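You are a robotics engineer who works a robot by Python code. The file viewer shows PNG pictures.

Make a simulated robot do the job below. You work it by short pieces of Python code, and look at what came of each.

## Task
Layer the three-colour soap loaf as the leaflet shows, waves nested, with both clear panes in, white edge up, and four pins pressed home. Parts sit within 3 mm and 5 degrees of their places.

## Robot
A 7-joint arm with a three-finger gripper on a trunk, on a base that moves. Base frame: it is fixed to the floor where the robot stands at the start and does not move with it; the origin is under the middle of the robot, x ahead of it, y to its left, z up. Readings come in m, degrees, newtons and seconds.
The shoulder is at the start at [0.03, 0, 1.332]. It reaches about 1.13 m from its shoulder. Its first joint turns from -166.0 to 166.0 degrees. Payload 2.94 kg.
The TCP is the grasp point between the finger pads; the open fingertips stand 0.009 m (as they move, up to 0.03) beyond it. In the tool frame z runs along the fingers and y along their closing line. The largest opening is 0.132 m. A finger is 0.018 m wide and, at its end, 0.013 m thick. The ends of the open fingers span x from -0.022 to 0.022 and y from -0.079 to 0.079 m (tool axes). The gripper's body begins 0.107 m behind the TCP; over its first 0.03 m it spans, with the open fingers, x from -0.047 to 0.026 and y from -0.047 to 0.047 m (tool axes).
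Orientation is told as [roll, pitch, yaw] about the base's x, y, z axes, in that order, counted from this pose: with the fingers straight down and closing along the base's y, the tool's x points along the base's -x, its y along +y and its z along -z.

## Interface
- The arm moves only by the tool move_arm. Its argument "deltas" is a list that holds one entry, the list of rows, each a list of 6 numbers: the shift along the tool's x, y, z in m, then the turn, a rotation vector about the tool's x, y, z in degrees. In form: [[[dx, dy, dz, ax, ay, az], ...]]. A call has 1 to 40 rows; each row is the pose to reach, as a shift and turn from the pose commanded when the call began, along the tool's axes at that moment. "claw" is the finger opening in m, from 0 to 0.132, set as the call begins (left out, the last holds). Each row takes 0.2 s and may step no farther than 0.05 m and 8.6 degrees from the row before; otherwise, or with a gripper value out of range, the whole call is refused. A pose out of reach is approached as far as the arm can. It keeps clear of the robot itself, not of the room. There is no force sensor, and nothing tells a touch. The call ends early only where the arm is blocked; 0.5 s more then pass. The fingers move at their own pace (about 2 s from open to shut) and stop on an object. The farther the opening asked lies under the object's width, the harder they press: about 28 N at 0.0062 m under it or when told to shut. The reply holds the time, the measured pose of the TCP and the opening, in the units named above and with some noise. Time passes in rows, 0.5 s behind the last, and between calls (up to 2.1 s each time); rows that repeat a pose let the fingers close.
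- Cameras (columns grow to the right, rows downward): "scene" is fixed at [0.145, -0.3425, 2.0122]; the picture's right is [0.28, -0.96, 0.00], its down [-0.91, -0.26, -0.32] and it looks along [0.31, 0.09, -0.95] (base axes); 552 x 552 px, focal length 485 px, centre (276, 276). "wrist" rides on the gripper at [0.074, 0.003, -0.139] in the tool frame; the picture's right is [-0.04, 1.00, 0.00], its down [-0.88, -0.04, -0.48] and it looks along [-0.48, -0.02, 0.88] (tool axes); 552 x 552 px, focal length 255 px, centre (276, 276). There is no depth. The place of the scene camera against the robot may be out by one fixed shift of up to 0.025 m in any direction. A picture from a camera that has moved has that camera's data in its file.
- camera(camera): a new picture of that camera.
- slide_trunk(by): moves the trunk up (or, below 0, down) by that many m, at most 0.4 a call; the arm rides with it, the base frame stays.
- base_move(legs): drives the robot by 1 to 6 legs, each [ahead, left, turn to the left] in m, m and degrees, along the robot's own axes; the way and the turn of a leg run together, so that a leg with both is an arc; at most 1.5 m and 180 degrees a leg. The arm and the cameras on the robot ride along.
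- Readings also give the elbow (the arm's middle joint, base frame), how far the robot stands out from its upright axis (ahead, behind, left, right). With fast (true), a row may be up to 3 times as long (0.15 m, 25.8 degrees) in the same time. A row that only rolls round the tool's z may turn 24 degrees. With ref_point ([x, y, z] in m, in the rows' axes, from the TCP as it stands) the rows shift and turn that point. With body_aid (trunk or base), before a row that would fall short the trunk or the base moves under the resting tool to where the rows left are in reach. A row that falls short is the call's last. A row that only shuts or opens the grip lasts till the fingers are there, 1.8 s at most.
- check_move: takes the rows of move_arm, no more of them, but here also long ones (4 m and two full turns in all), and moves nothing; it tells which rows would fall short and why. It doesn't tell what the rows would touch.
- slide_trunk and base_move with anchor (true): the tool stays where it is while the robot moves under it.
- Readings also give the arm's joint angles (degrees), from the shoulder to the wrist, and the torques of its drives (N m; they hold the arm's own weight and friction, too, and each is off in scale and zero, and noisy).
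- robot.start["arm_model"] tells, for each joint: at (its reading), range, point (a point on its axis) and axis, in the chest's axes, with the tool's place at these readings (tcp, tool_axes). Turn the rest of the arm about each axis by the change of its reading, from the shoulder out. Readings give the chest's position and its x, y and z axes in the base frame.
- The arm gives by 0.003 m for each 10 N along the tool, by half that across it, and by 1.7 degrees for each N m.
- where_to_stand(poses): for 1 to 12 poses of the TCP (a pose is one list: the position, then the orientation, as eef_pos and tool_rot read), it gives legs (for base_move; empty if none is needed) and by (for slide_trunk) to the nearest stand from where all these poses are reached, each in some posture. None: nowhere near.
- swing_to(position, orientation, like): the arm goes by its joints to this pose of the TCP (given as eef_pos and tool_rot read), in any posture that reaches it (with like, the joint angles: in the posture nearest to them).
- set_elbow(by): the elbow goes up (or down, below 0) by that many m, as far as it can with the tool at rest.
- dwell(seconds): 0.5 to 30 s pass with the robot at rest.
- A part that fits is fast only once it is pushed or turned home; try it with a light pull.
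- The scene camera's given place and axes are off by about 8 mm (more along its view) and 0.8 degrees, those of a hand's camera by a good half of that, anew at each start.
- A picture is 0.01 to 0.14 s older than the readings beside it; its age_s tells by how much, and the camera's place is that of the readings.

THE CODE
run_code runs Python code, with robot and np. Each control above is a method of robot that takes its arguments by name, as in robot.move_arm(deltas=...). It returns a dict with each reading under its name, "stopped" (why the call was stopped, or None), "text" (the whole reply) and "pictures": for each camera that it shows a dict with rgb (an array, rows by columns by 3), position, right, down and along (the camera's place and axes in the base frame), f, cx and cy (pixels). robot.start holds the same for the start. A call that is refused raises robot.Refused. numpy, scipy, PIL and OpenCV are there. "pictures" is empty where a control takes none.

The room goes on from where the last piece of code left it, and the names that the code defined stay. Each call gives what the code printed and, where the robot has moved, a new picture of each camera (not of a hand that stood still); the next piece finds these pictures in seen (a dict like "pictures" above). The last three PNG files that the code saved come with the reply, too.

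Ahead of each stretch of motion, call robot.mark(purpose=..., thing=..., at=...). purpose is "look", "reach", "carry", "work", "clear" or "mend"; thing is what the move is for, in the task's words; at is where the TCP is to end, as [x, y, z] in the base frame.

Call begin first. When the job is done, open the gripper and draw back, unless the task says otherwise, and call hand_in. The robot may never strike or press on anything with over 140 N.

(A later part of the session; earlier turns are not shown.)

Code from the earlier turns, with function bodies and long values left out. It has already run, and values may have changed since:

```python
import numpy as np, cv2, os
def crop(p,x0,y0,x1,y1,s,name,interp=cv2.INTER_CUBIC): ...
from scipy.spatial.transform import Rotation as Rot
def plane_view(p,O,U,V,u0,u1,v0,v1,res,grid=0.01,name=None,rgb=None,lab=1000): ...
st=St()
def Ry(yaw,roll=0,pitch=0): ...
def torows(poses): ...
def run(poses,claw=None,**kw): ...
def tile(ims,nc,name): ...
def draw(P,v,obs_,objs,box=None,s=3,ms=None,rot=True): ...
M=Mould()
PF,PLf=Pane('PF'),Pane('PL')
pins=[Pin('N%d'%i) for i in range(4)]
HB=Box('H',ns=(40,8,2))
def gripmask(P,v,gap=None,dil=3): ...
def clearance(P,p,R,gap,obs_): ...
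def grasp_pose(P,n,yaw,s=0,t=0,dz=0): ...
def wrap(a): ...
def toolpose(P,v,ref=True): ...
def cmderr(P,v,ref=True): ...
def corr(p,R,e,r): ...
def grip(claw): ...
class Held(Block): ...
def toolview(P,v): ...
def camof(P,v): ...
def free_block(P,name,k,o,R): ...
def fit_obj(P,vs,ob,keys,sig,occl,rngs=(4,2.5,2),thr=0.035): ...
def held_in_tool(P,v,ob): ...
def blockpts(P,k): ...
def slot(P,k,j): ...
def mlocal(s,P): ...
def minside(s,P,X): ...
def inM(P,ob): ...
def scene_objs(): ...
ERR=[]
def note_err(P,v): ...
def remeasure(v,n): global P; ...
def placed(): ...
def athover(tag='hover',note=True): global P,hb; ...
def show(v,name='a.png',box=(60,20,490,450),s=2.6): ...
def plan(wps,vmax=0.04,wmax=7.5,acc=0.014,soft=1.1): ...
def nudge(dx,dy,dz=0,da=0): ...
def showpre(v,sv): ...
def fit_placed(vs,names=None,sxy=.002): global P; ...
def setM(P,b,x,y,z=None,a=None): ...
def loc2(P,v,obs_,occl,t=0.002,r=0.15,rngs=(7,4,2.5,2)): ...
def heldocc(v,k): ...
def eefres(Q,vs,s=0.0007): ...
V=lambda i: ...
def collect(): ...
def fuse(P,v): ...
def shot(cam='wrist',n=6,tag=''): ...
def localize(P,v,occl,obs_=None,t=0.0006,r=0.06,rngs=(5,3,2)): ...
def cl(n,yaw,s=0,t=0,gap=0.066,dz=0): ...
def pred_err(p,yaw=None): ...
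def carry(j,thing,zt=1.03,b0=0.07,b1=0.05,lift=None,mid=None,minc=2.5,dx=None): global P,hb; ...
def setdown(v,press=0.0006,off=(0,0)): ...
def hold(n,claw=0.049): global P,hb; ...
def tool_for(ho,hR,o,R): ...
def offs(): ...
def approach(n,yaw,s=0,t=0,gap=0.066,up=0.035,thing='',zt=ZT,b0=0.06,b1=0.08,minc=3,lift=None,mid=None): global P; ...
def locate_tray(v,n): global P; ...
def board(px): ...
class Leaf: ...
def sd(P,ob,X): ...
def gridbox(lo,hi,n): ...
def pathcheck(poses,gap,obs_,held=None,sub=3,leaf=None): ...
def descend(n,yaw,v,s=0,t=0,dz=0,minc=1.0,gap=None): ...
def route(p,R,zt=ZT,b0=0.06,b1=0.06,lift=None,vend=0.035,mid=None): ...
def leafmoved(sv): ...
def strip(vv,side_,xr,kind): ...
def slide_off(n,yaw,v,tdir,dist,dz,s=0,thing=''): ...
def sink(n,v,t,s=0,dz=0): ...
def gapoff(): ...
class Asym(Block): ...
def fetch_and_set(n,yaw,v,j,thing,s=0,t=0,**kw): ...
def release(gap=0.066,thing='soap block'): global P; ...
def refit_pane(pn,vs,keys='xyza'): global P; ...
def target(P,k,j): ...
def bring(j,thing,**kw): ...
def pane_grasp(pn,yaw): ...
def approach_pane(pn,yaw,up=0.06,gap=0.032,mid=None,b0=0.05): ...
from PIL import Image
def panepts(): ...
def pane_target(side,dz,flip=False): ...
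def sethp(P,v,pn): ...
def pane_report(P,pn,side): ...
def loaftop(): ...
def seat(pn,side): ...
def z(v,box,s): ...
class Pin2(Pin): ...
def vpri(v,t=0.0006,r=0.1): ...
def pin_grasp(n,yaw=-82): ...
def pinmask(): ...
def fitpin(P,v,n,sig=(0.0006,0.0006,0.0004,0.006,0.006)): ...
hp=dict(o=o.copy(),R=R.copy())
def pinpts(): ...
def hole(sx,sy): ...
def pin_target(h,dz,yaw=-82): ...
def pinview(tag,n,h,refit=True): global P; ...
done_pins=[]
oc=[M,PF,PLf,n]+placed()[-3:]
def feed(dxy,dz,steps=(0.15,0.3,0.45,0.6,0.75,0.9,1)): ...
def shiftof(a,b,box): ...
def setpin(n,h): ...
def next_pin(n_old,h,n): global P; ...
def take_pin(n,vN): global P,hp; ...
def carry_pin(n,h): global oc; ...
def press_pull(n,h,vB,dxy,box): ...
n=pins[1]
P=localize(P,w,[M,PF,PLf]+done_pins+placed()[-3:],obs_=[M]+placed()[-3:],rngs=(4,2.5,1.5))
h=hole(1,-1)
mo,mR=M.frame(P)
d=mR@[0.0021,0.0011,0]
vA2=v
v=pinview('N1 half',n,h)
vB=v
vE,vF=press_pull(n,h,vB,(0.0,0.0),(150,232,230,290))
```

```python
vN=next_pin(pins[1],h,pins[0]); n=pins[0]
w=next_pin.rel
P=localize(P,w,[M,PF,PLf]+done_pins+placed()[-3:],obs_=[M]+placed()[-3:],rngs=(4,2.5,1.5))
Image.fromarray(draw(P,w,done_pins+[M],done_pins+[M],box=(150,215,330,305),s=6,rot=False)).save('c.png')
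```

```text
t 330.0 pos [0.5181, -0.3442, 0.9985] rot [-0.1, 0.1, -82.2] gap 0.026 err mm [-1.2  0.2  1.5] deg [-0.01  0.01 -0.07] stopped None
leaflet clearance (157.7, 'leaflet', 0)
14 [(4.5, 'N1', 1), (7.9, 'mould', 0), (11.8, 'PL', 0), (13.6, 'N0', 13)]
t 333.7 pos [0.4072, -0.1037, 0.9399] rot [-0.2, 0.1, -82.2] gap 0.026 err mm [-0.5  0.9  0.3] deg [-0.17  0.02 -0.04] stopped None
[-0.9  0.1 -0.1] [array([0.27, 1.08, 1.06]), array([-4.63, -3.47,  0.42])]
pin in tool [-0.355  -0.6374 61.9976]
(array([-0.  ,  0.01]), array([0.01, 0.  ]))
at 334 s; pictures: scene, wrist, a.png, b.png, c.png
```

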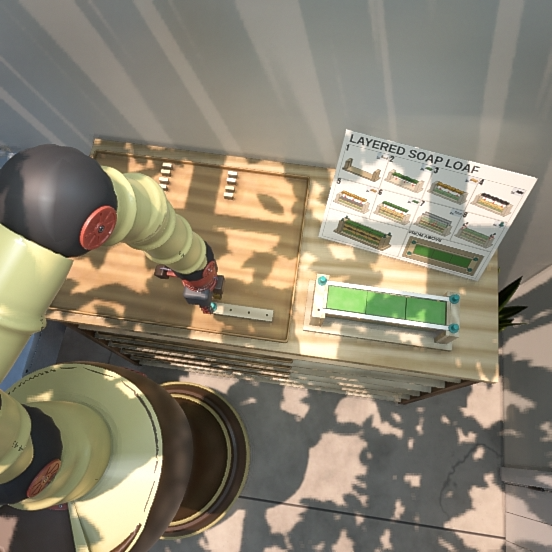

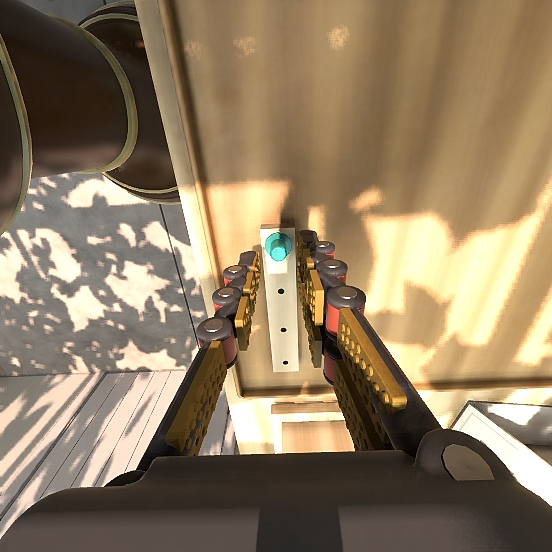

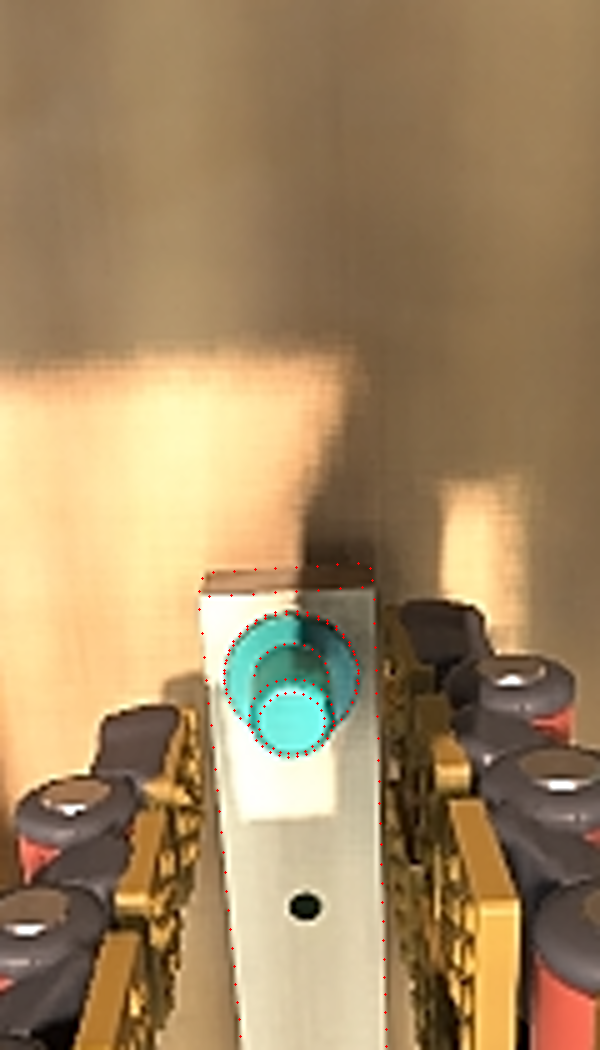

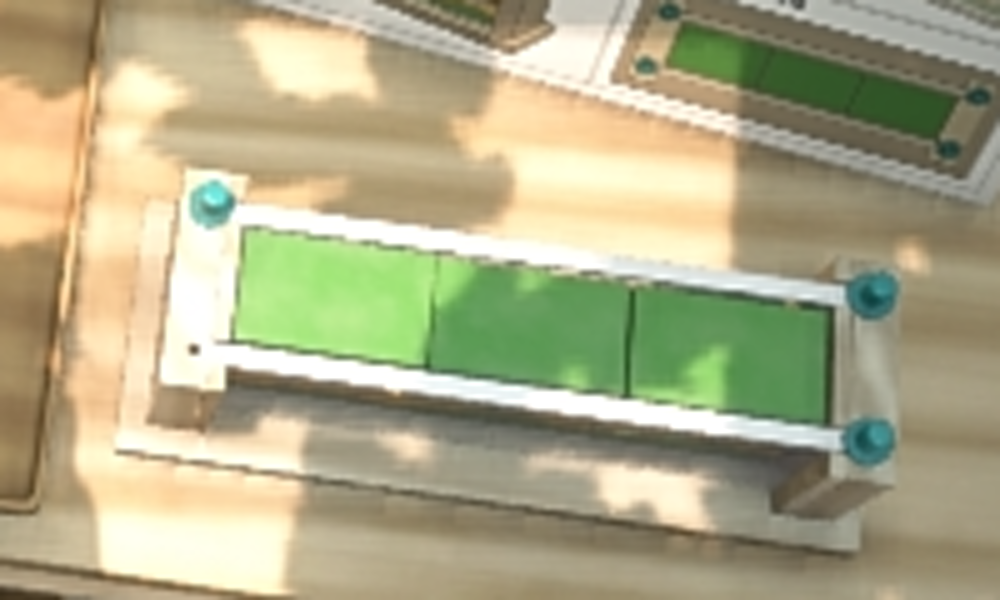

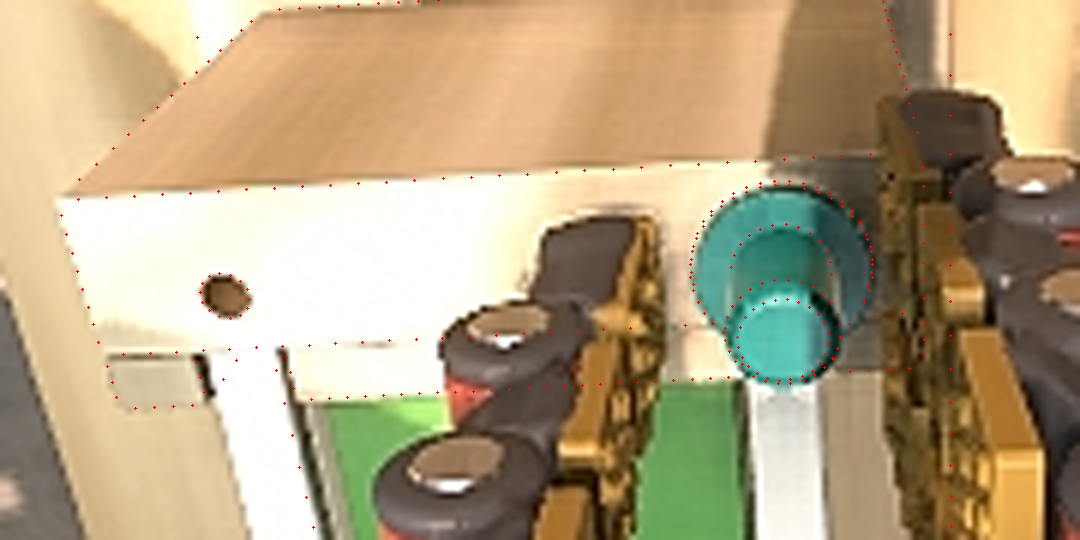

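```python
vG=take_pin(n,vN)
```

```text
leaflet clearance (293.1, 'leaflet', 4)
5 [(2.6, 'H', 4), (5.0, 'N0', 4), (30.1, 'rim', 4), (199.3, 'mould', 4)]
t 335.1 pos [0.4063, -0.1055, 0.9112] rot [-0.2, 0.1, -82.2] gap 0.026 err mm [-0.9 -0.8  1.4] deg [-0.19  0.02 -0.13] stopped None
[-0.3  0.6 -0.2] [array([-0.63, -0.05,  1.17]), array([-4.1 , -2.08, -1.43])]
pin in tool [ 0.6399  0.934  32.3066] [ 0.0006 -0.0013 -1.    ]
t 336.0 pos [0.4059, -0.1045, 0.9104] rot [-0.2, 0.1, -82.2] gap 0.0111 err mm [-1.9 -0.8  0.6] deg [-0.19  0.02 -0.13] stopped None
[-0.3  0.8 -0.3] [array([-1.13, -0.2 ,  1.2 ]), array([-4.56, -2.  , -1.11])]
(53, 0.44) [-0.4225  0.3198 32.2546] [-0.0001 -0.0017 -1.    ]
at 336 s; pictures: scene, wrist, a.png
```

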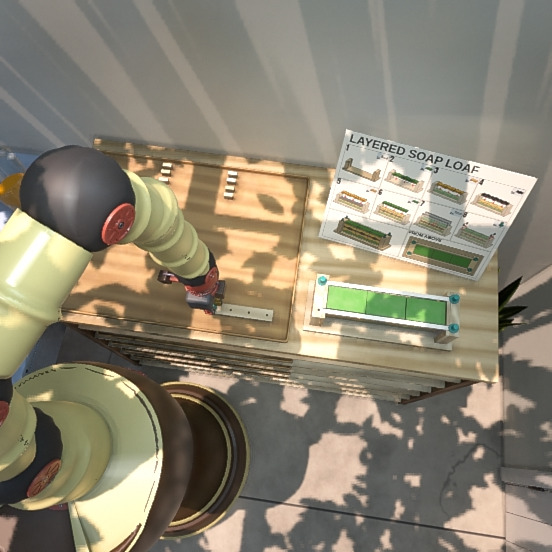

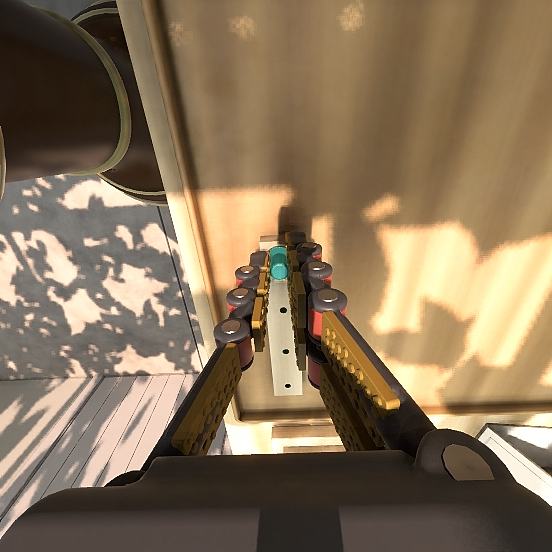

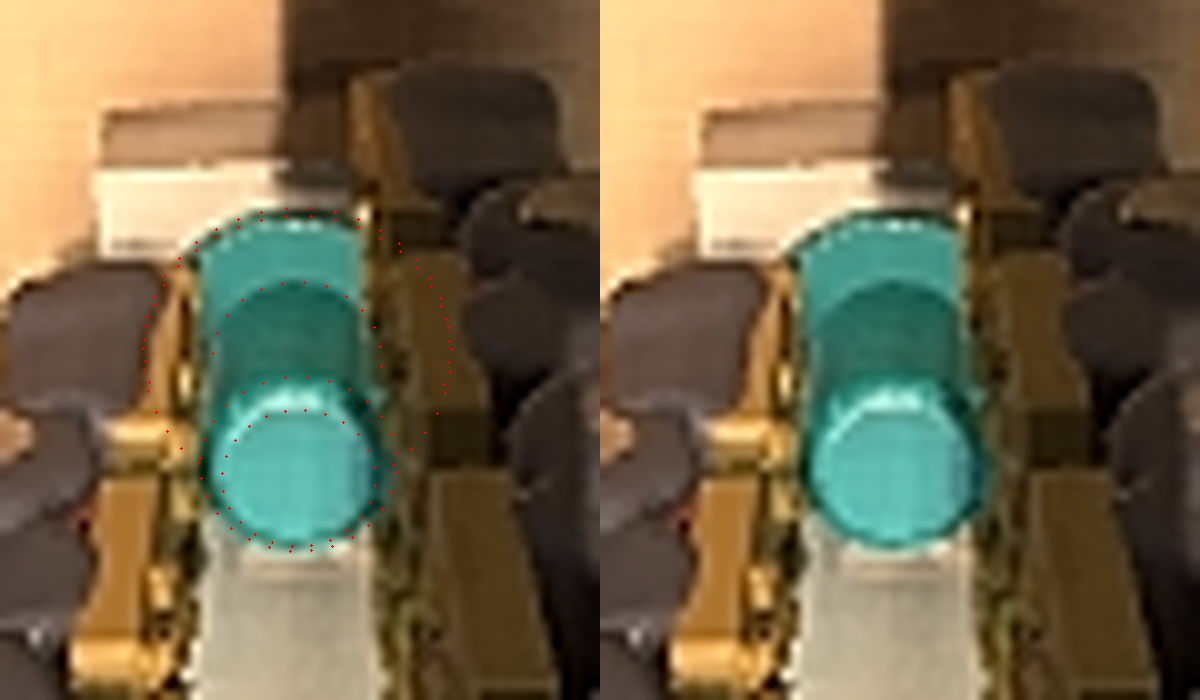

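```python
r=robot.camera(camera='wrist'); print(r['text'][:400])
v=shot('wrist',8,'N0 gripped b')
tile([z(vG,(235,225,335,315),6),z(v,(235,225,335,315),6),z(vF,(235,225,335,315),6)],2,'a.png')
```

```text
taken
at 336 s; pictures: a.png
```

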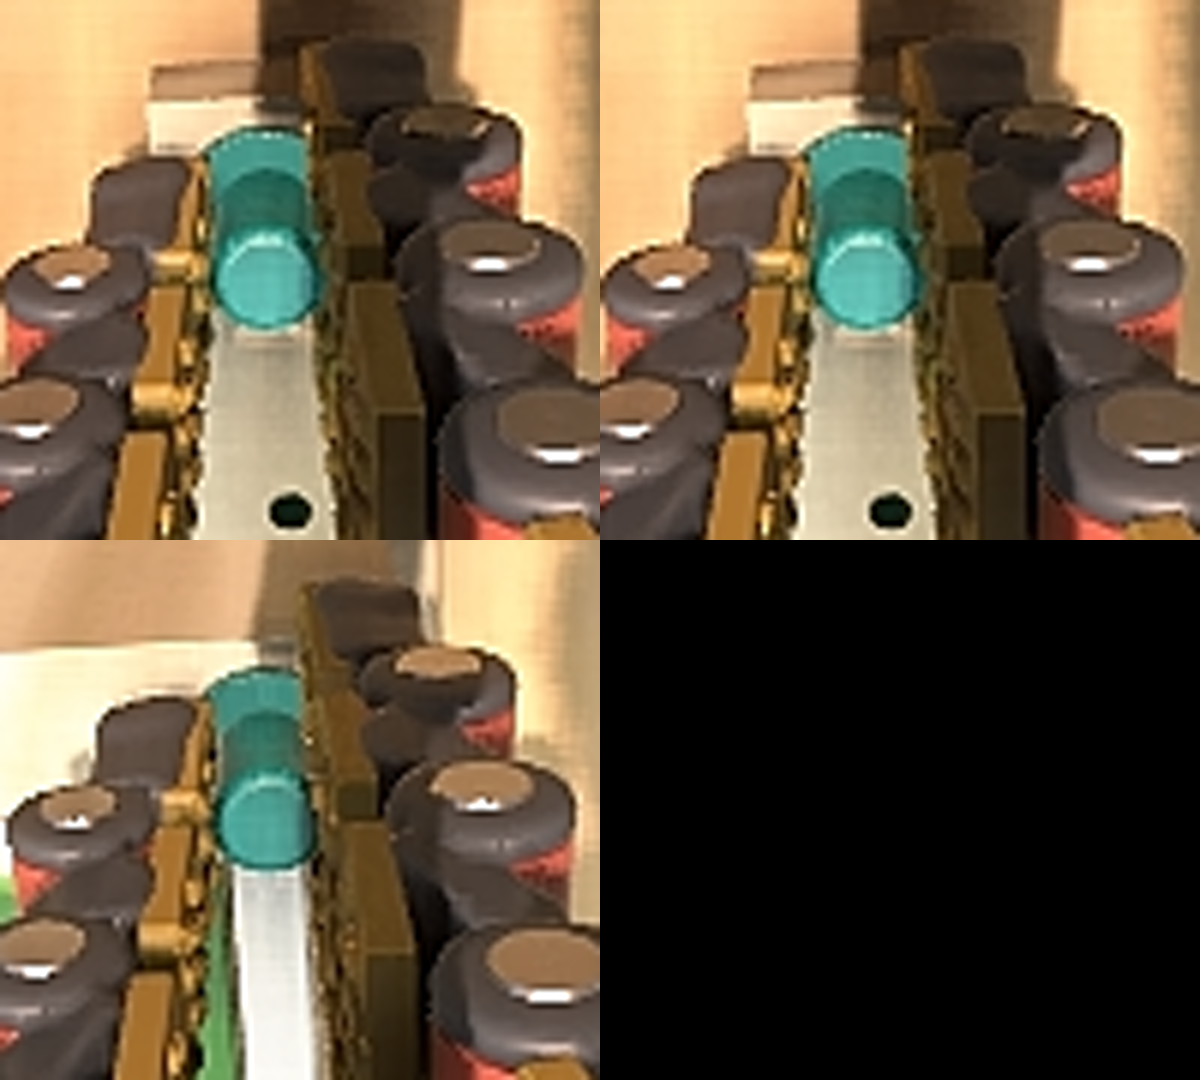

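```python
hp['o'][:2]=[-0.0003,0.0002]; hp['R']=Rot.from_rotvec([np.pi,0,0]).as_matrix()
h=hole(1,1)
pt,Rt=pin_target(h,0.0158)
e,r=pred_err(pt,-82); e=0.5*(e+np.array([-0.0004,-0.0002,0.002])); print(e*1000,r*1000)
p,R=corr(pt,Rt,e,r)
pl=plan([(st.p+[0,0,0.02],st.R,0.004,0.010),(np.r_[st.p[:2],1.042],st.R,0.04,0.04),(np.r_[p[:2],1.04],R,0.02,0.04),(p,R,0,0.012)],vmax=0.045,acc=0.011,soft=0.9)
ck=pathcheck(pl,0.011,[x for x in scene_objs() if x is not n and x is not HB],pinpts()); print(len(pl),ck); assert ck[0][0]>2
t_=robot.check_move(deltas=[torows(pl)])['text']; assert t_.startswith('every'),t_
robot.mark(purpose='carry',thing='pin',at=[float(x) for x in pin_target(h,0.0)[0]])
run(pl)
v=pinview(n.name+' hover',n,h); vA=v
oc=[M,PF,PLf,n]+placed()[-3:]+done_pins
Image.fromarray(draw(pinview.Q,v,oc,oc,box=(215,150,425,330),s=5.5,rot=False)).save('a.png')
tile([draw(pinview.Q,v,x,oc,box=(250,205,310,295),s=10,rot=False) for x in([M,n],[])],2,'c.png')
```

```text
[-0.8935  0.2398  1.9159] [-2.2828 -2.46    1.466 ]
leaflet clearance (228.8, 'leaflet', 16)
17 [(2.7, 'mould', 16), (7.7, 'PF', 16), (18.5, 'G5bm', 16), (30.7, 'Y4cm', 16)]
t 340.3 pos [0.4488, -0.3544, 1.0111] rot [-0.2, 0.1, -82.2] gap 0.0111 err mm [-2.9  0.1  1.1] deg [-0.06  0.07 -0.12] stopped None
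loc [ 0.4 -0.1  0. ] [array([-1.38,  0.42,  2.16]), array([-0.47, -2.36, -2.34])] [-1.31, -22.86, -24.5, -11.61, 0.11, 0.1, -0.14]
rigid collar-hole (mould axes) [ 0.3   0.45 16.05] tip [0.32 0.44 4.05] lean deg [-0.1   0.01]
fit   collar-hole (mould axes) [ 0.04  0.3  16.08] tip [0.02 0.29 4.08] lean deg [0.08 0.05]
(51, 0.41) in tool [-0.57  0.36 32.23] [ 0.0032 -0.0008 -1.    ]
at 340 s; pictures: scene, wrist, a.png, c.png
```

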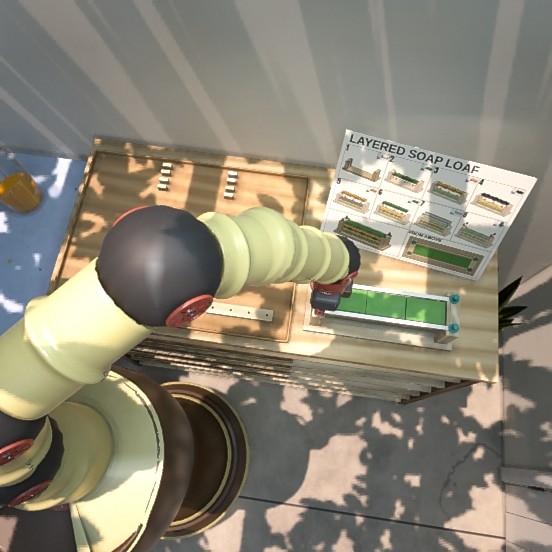

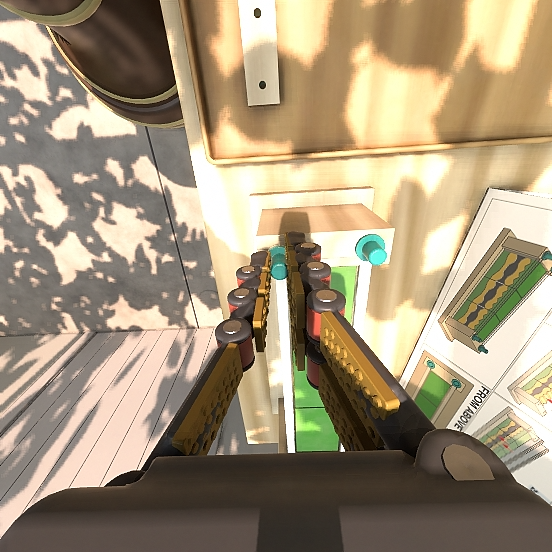

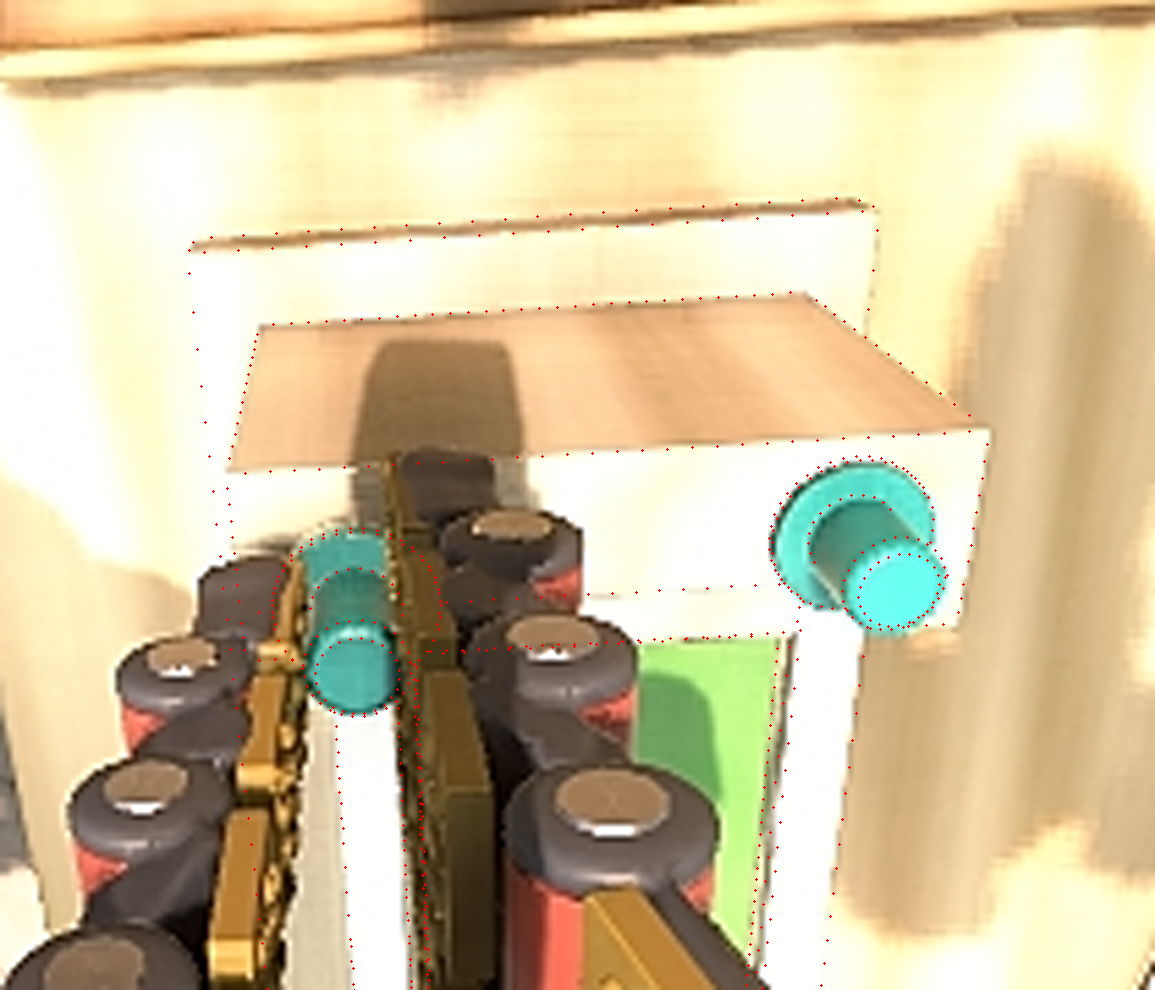

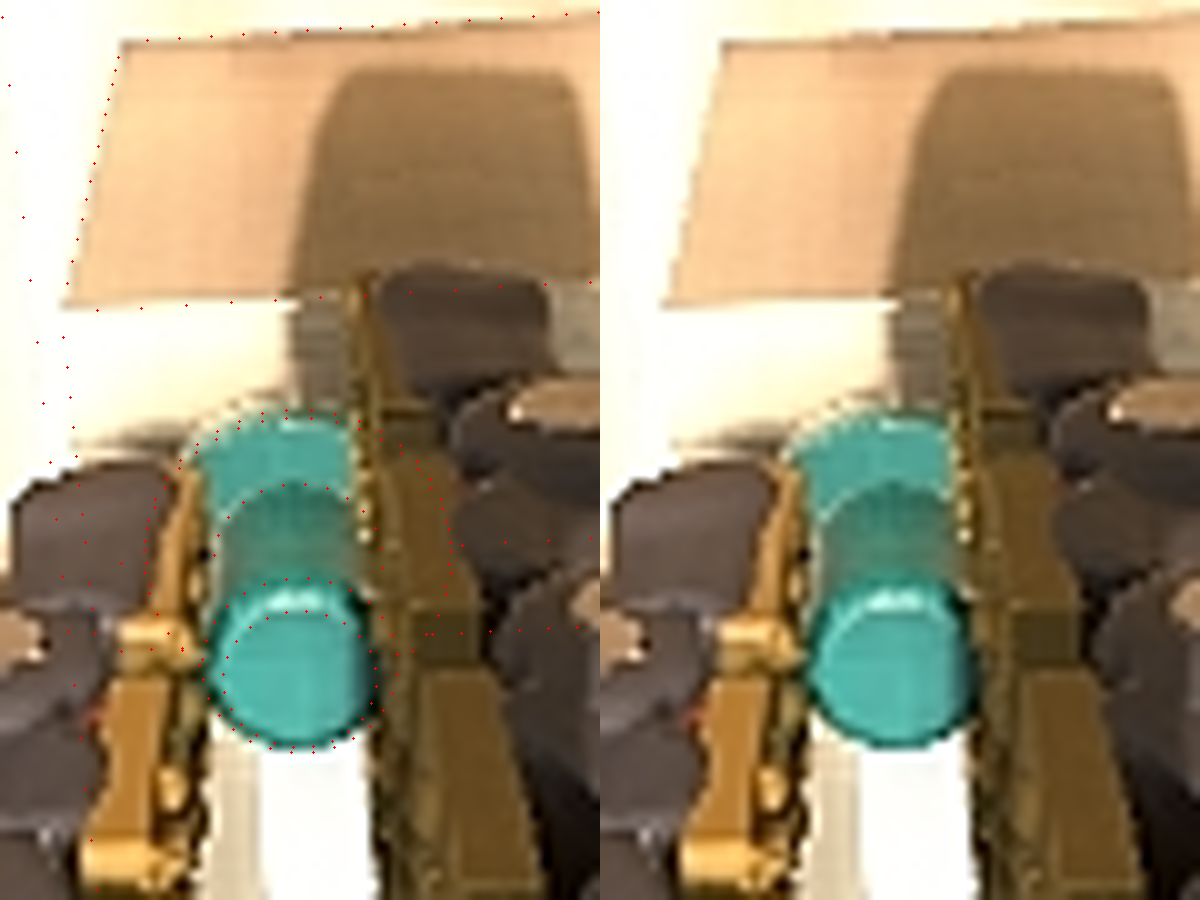

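```python
robot.mark(purpose='work',thing='pin',at=[float(x) for x in pin_target(h,0.0)[0]])
run(feed((-0.15,-0.45),11.5,(0.12,0.27,0.43,0.6,0.78,0.92,1)))
v=pinview('N0 half',n,h); vB=v
tile([draw(pinview.Q,v,x,oc,box=(250,205,310,295),s=10,rot=False) for x in([M,n],[])],2,'c.png')
```

```text
t 341.9 pos [0.4496, -0.355, 1.0021] rot [-0.3, 0.1, -82.2] gap 0.0111 err mm [-2.6 -0.4  3.6] deg [-0.07  0.17 -0.12] stopped None
loc [ 0.3  0.  -0. ] [array([-1.48,  0.05,  3.72]), array([-2.23, -1.27, -1.14])] [-2.04, -20.76, -22.19, -10.57, 0.32, 0.21, -0.03]
rigid collar-hole (mould axes) [-0.25  0.2   6.1 ] tip [-0.24  0.21 -5.9 ] lean deg [-0.01 -0.07]
fit   collar-hole (mould axes) [-0.41  0.11  6.14] tip [-0.43  0.11 -5.86] lean deg [ 0.08 -0.01]
(48, 0.41) in tool [-0.46  0.29 32.22] [ 0.0017 -0.001  -1.    ]
at 342 s; pictures: scene, wrist, c.png
```

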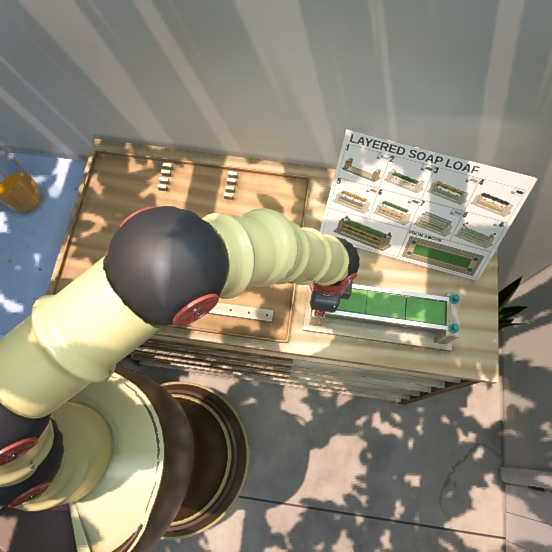

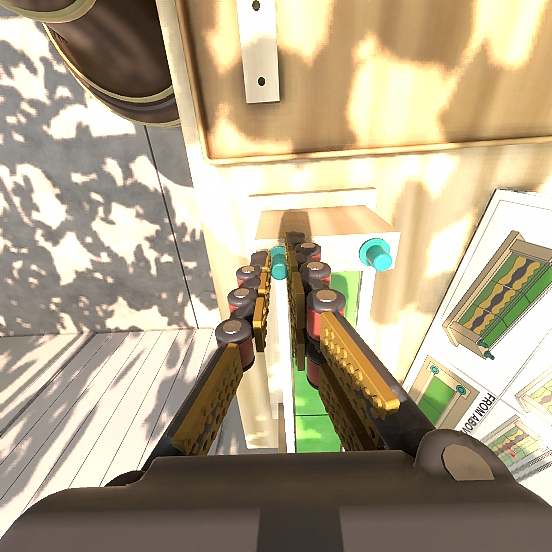

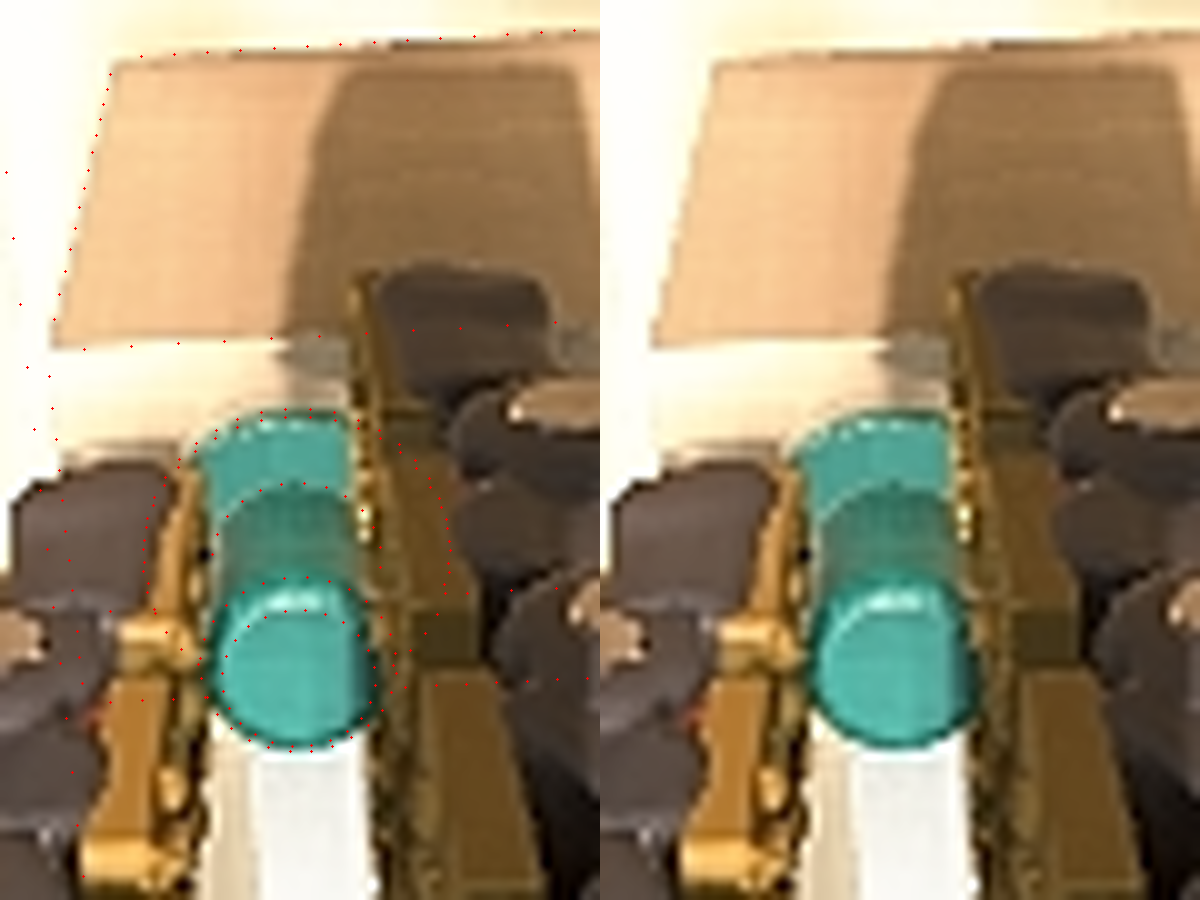

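```python
vE,vF=press_pull(n,h,vB,(0.0,-0.2),(345,225,410,285))
```

```text
press 15.183986268839732
t 343.3 pos [0.4503, -0.3552, 0.996] rot [-0.4, 0.0, -82.3] gap 0.0111 err mm [-2.1 -0.7 12.7] deg [-0.19  0.26 -0.22] stopped None
loc [-0.1  0.5 -0.2] [array([-1.48, -0.05, 12.53]), array([-2.45,  0.99, -1.5 ])] [-3.15, -14.59, -16.39, -8.49, 0.52, -1.47, -0.04]
rigid collar-hole (mould axes) [-0.34  0.08 -0.28] tip [ -0.34   0.12 -12.28] lean deg [-0.02 -0.19]
fit   collar-hole (mould axes) [-0.5  -0.   -0.25] tip [ -0.52   0.04 -12.25] lean deg [ 0.1  -0.19]
(53, 0.41) in tool [-0.46  0.28 32.24] [ 0.002  -0.0002 -1.0001]
t 344.5 pos [0.4504, -0.3552, 0.9962] rot [-0.5, 0.2, -82.1] gap 0.0111 err mm [-2.  -0.7 -0.6] deg [-0.    0.38 -0.01] stopped None
loc [ 0.5  0.5 -0.1] [array([-1.25, -0.15, -0.83]), array([-0.  ,  5.66, -1.5 ])] [-3.66, -25.34, -27.77, -13.14, 0.81, 0.2, -0.1]
rigid collar-hole (mould axes) [-0.38  0.   -0.1 ] tip [ -0.34   0.1  -12.1 ] lean deg [-0.19 -0.44]
fit   collar-hole (mould axes) [-0.53 -0.15 -0.07] tip [ -0.51  -0.05 -12.07] lean deg [-0.08 -0.48]
(53, 0.38) in tool [-0.45  0.36 32.22] [ 0.002   0.0006 -1.    ]
post shift px [ 0.03 -0.02] pin [-0.04  0.  ]
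at 345 s; pictures: scene, wrist, c.png, d.png
```

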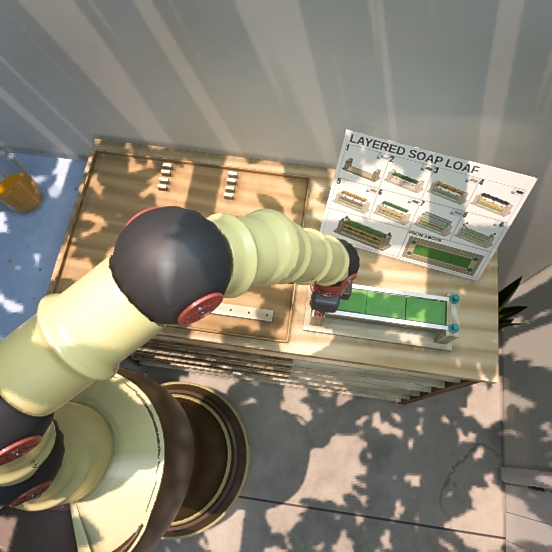

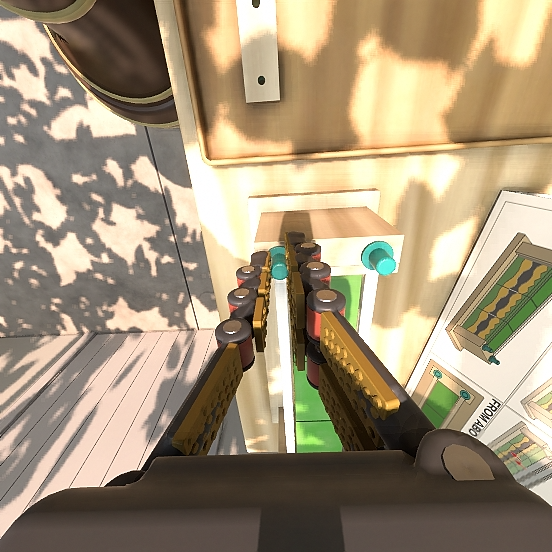

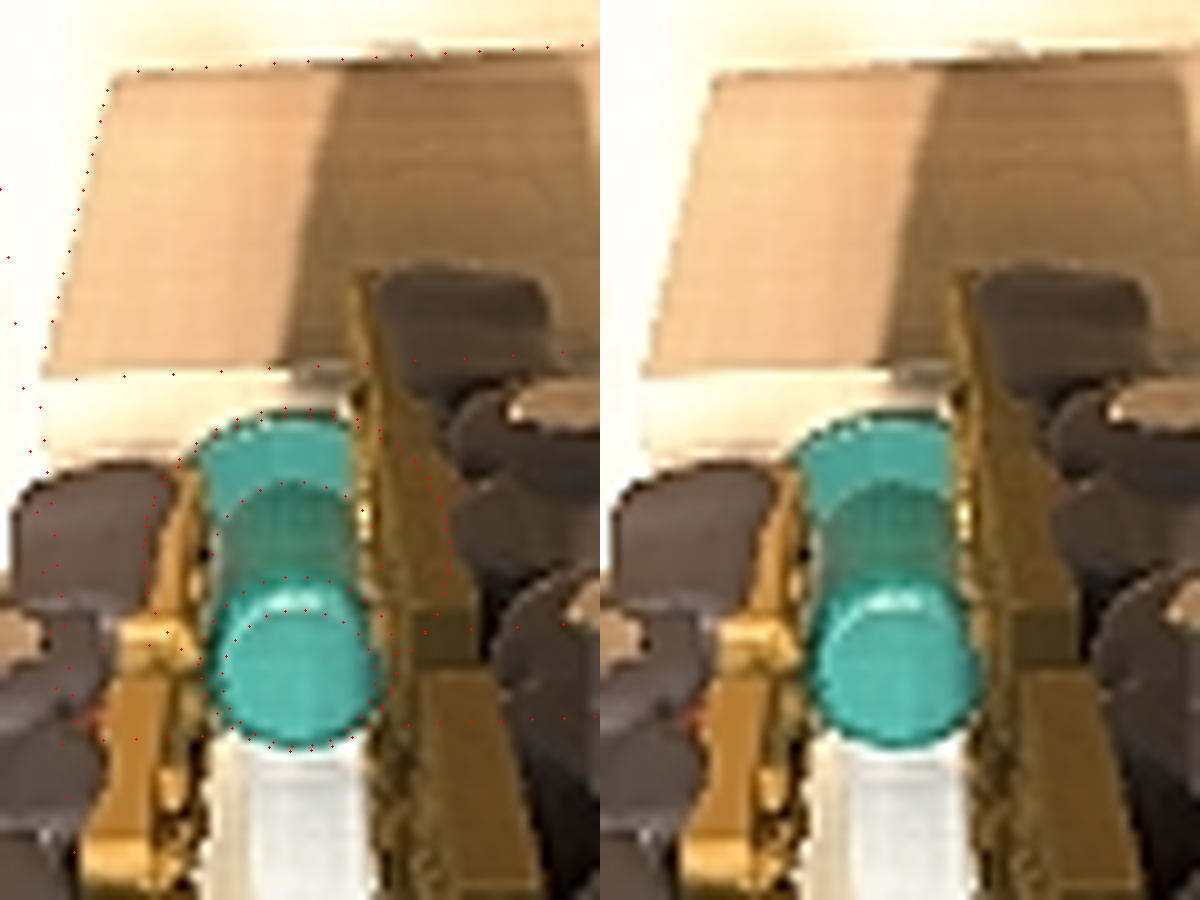

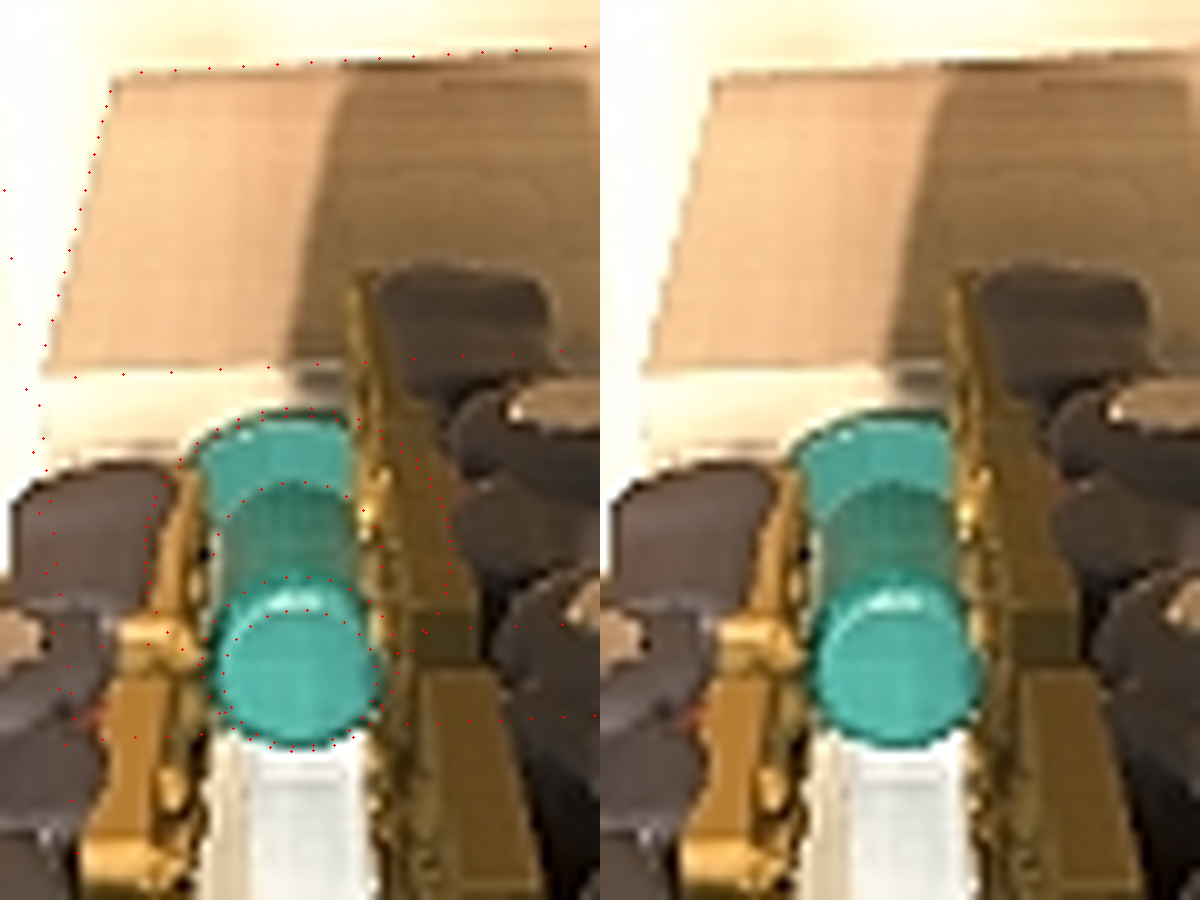

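```python
setpin(n,h); done_pins.append(n)
pe=np.array([0.33,-0.25,1.10]); Re=Ry(-52)
pl=plan([(np.r_[st.p[:2],1.06],st.R,0.025,0.035),(pe,Re,0,0.04)],vmax=0.04,wmax=7)
print(len(pl),pathcheck(pl,0.026,scene_objs()),pathcheck(pl,0.088,scene_objs()))
t_=robot.check_move(deltas=[torows(pl)])['text']; print(t_); assert t_.startswith('every')
robot.mark(purpose='clear',thing='pin',at=[float(x) for x in pe])
grip(0.03); assert st.last['finger_gap']>0.024
run(pl,0.088)
v=shot('wrist',10,'final'); v['mask']=gripmask(P,v); vZ=v
sv=shot('scene',10,'final'); svZ=sv; print(leafmoved(sv))
Image.fromarray(z(v,(190,290,400,460),5.5)[::-1,::-1].copy()).save('a.png')
crop(sv,280,240,480,360,5.5,'b.png')
```

```text
leaflet clearance (215.9, 'leaflet', 0)
leaflet clearance (191.6, 'leaflet', 0)
11 [(5.7, 'N0', 1), (7.6, 'mould', 0), (11.6, 'G5bm', 0), (12.4, 'PF', 0)] [(4.8, 'N1', 0), (12.4, 'mould', 0), (15.8, 'PL', 0), (16.4, 'G5bm', 0)]
every row is in reach
t 345.6 pos [0.4518, -0.3557, 0.9985] rot [-0.3, 0.3, -82.3] gap 0.0297 err mm [-0.6 -1.2  1.7] deg [ 0.13  0.2  -0.22] stopped None
t 348.0 pos [0.3287, -0.2493, 1.1025] rot [-0.1, -0.3, -52.0] gap 0.0881 err mm [-1.3  0.7  2.5] deg [-0.3  -0.11 -0.  ] stopped None
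(array([ 0., -0.]), array([ 0.01, -0.  ]))
at 348 s; pictures: scene, wrist, a.png, b.png
```

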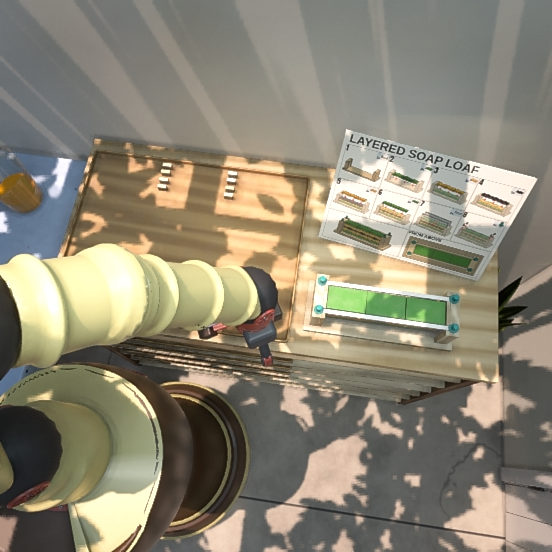

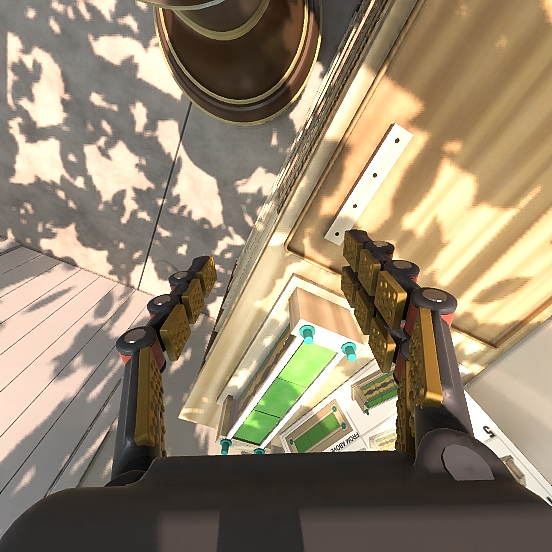

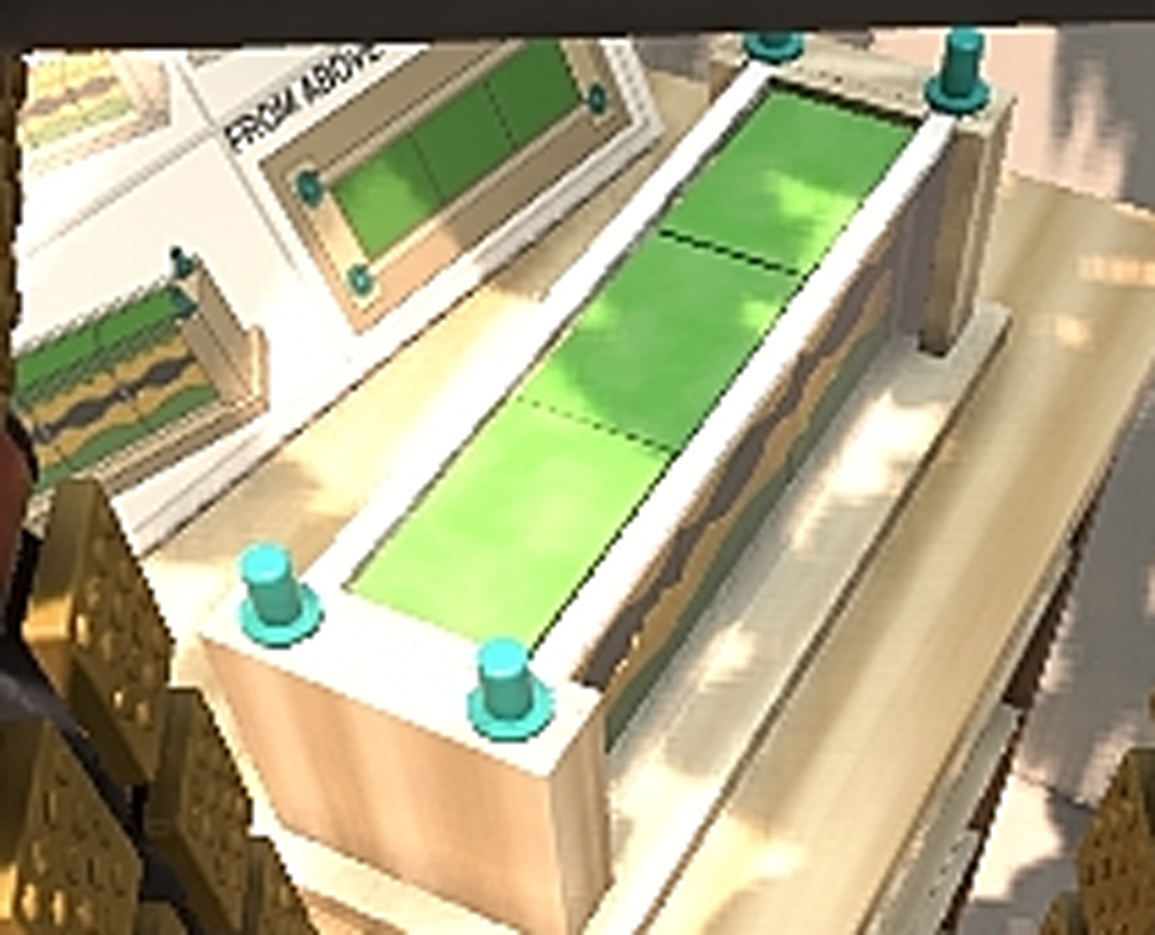

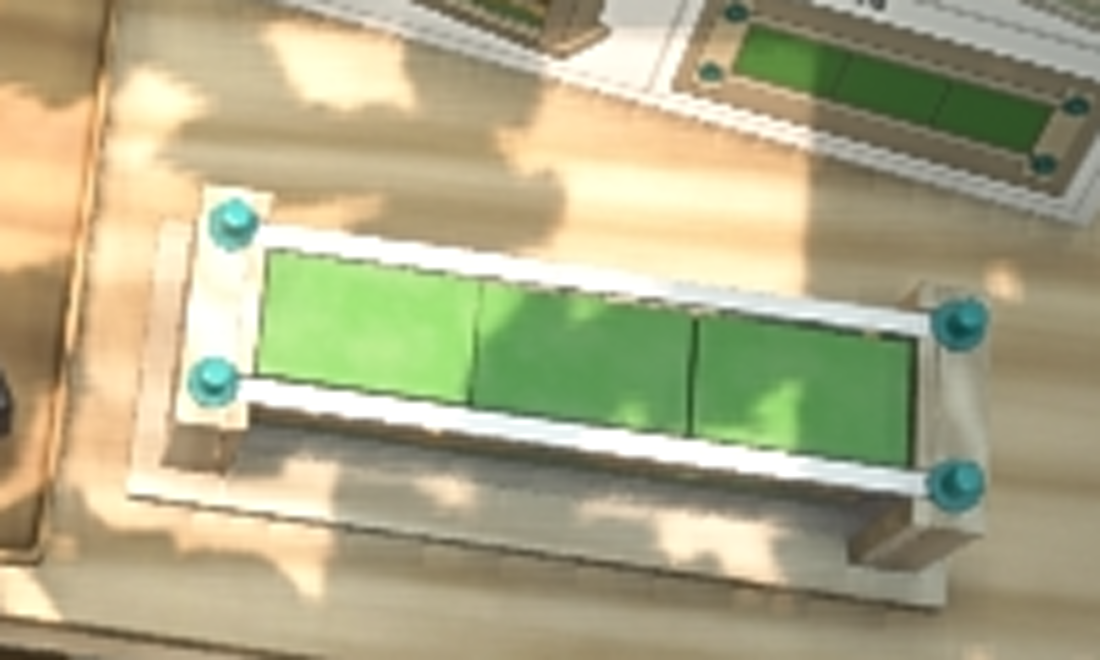

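```python
oc=[M,PF,PLf]+placed()+pins
P=localize(P,vZ,oc,obs_=[M]+pins,rngs=(4,2.5,1.5)); print(localize.d)
late=[v for v in st.views if v['cam']=='wrist' and v['tag'] in('N2 pull','N1 hover','N1 pull','N0 hover','N0 pull','final')]
print([v['tag'] for v in late])
for b in placed()[-3:]:
    Q=fit_obj(P,late[1:],b,'xya',[0.002,0.002,0.02],oc,rngs=(3,2,1.5),thr=0.03); print(b.name,'model',inM(P,b),'now',inM(Q,b),fit_obj.q)
mo,mR=M.frame(P)
for pn in(PF,PLf):
    Q=fit_obj(P,late,pn,'xyzap',[0.002,0.002,0.003,0.01,0.01],oc,rngs=(3,2,1.5),thr=0.03); print(pn.name,inM(Q,pn),fit_obj.q)
for n in pins:
    n0=dict(P); Q=fit_obj(P,[vZ],n,'z',[0.003],oc,rngs=(2.5,1.5),thr=0.03); print(n.name,'collar above post top mm',round((Q[n.name+'z']-mo[2]-P['Mh'])*1000,2),fit_obj.q)
Image.fromarray(draw(P,vZ,oc,oc,box=(190,290,400,460),s=5.5)).save('a.png')
O=mo+mR@[0,0.027,0]
plane_view(camof(P,vZ),O,-mR[:,0],[0,0,-1],-0.15,0.15,-0.095,0.01,0.00028,grid=0,name='b.png',rgb=vZ['rgb'])
s0=[v for v in st.views if v['cam']=='scene'][0]
tile([s0['rgb'],svZ['rgb']],2,'c.png')
```

```text
[-0.3 -0.  -0.8]
['N2 pull', 'N1 hover', 'N1 pull', 'N0 hover', 'N0 pull', 'final']
G5am model (array([-0.1,  0.2, 63.8]), array([0.  , 0.  , 0.07])) now (array([ 0.6,  0.7, 63.8]), array([0.  , 0.  , 0.47])) (164, 0.3)
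G5bm model (array([90.1, -0.5, 63.8]), array([0.  , 0.  , 0.13])) now (array([90.1, -0.5, 63.8]), array([0.  , 0.  , 0.21])) (200, 0.37)
G5cm model (array([-90.8,   0.5,  63.9]), array([ 0.  ,  0.  , -0.05])) now (array([-90.9,   0.8,  63.9]), array([ 0.  ,  0.  , -0.15])) (203, 0.27)
PF (array([-0.3, 34.6, 84.5]), array([ 0.  , -0.04,  0.04])) (530, 0.34)
PL (array([ -0.2, -33.6,  84.8]), array([ 0.  , -0.16,  0.05])) (522, 0.32)
N0 collar above post top mm 1.0 (108, 0.35)
N1 collar above post top mm 0.84 (113, 0.36)
N2 collar above post top mm 0.49 (9, 0.19)
N3 collar above post top mm 0.57 (69, 0.31)
at 348 s; pictures: a.png, b.png, c.png
```

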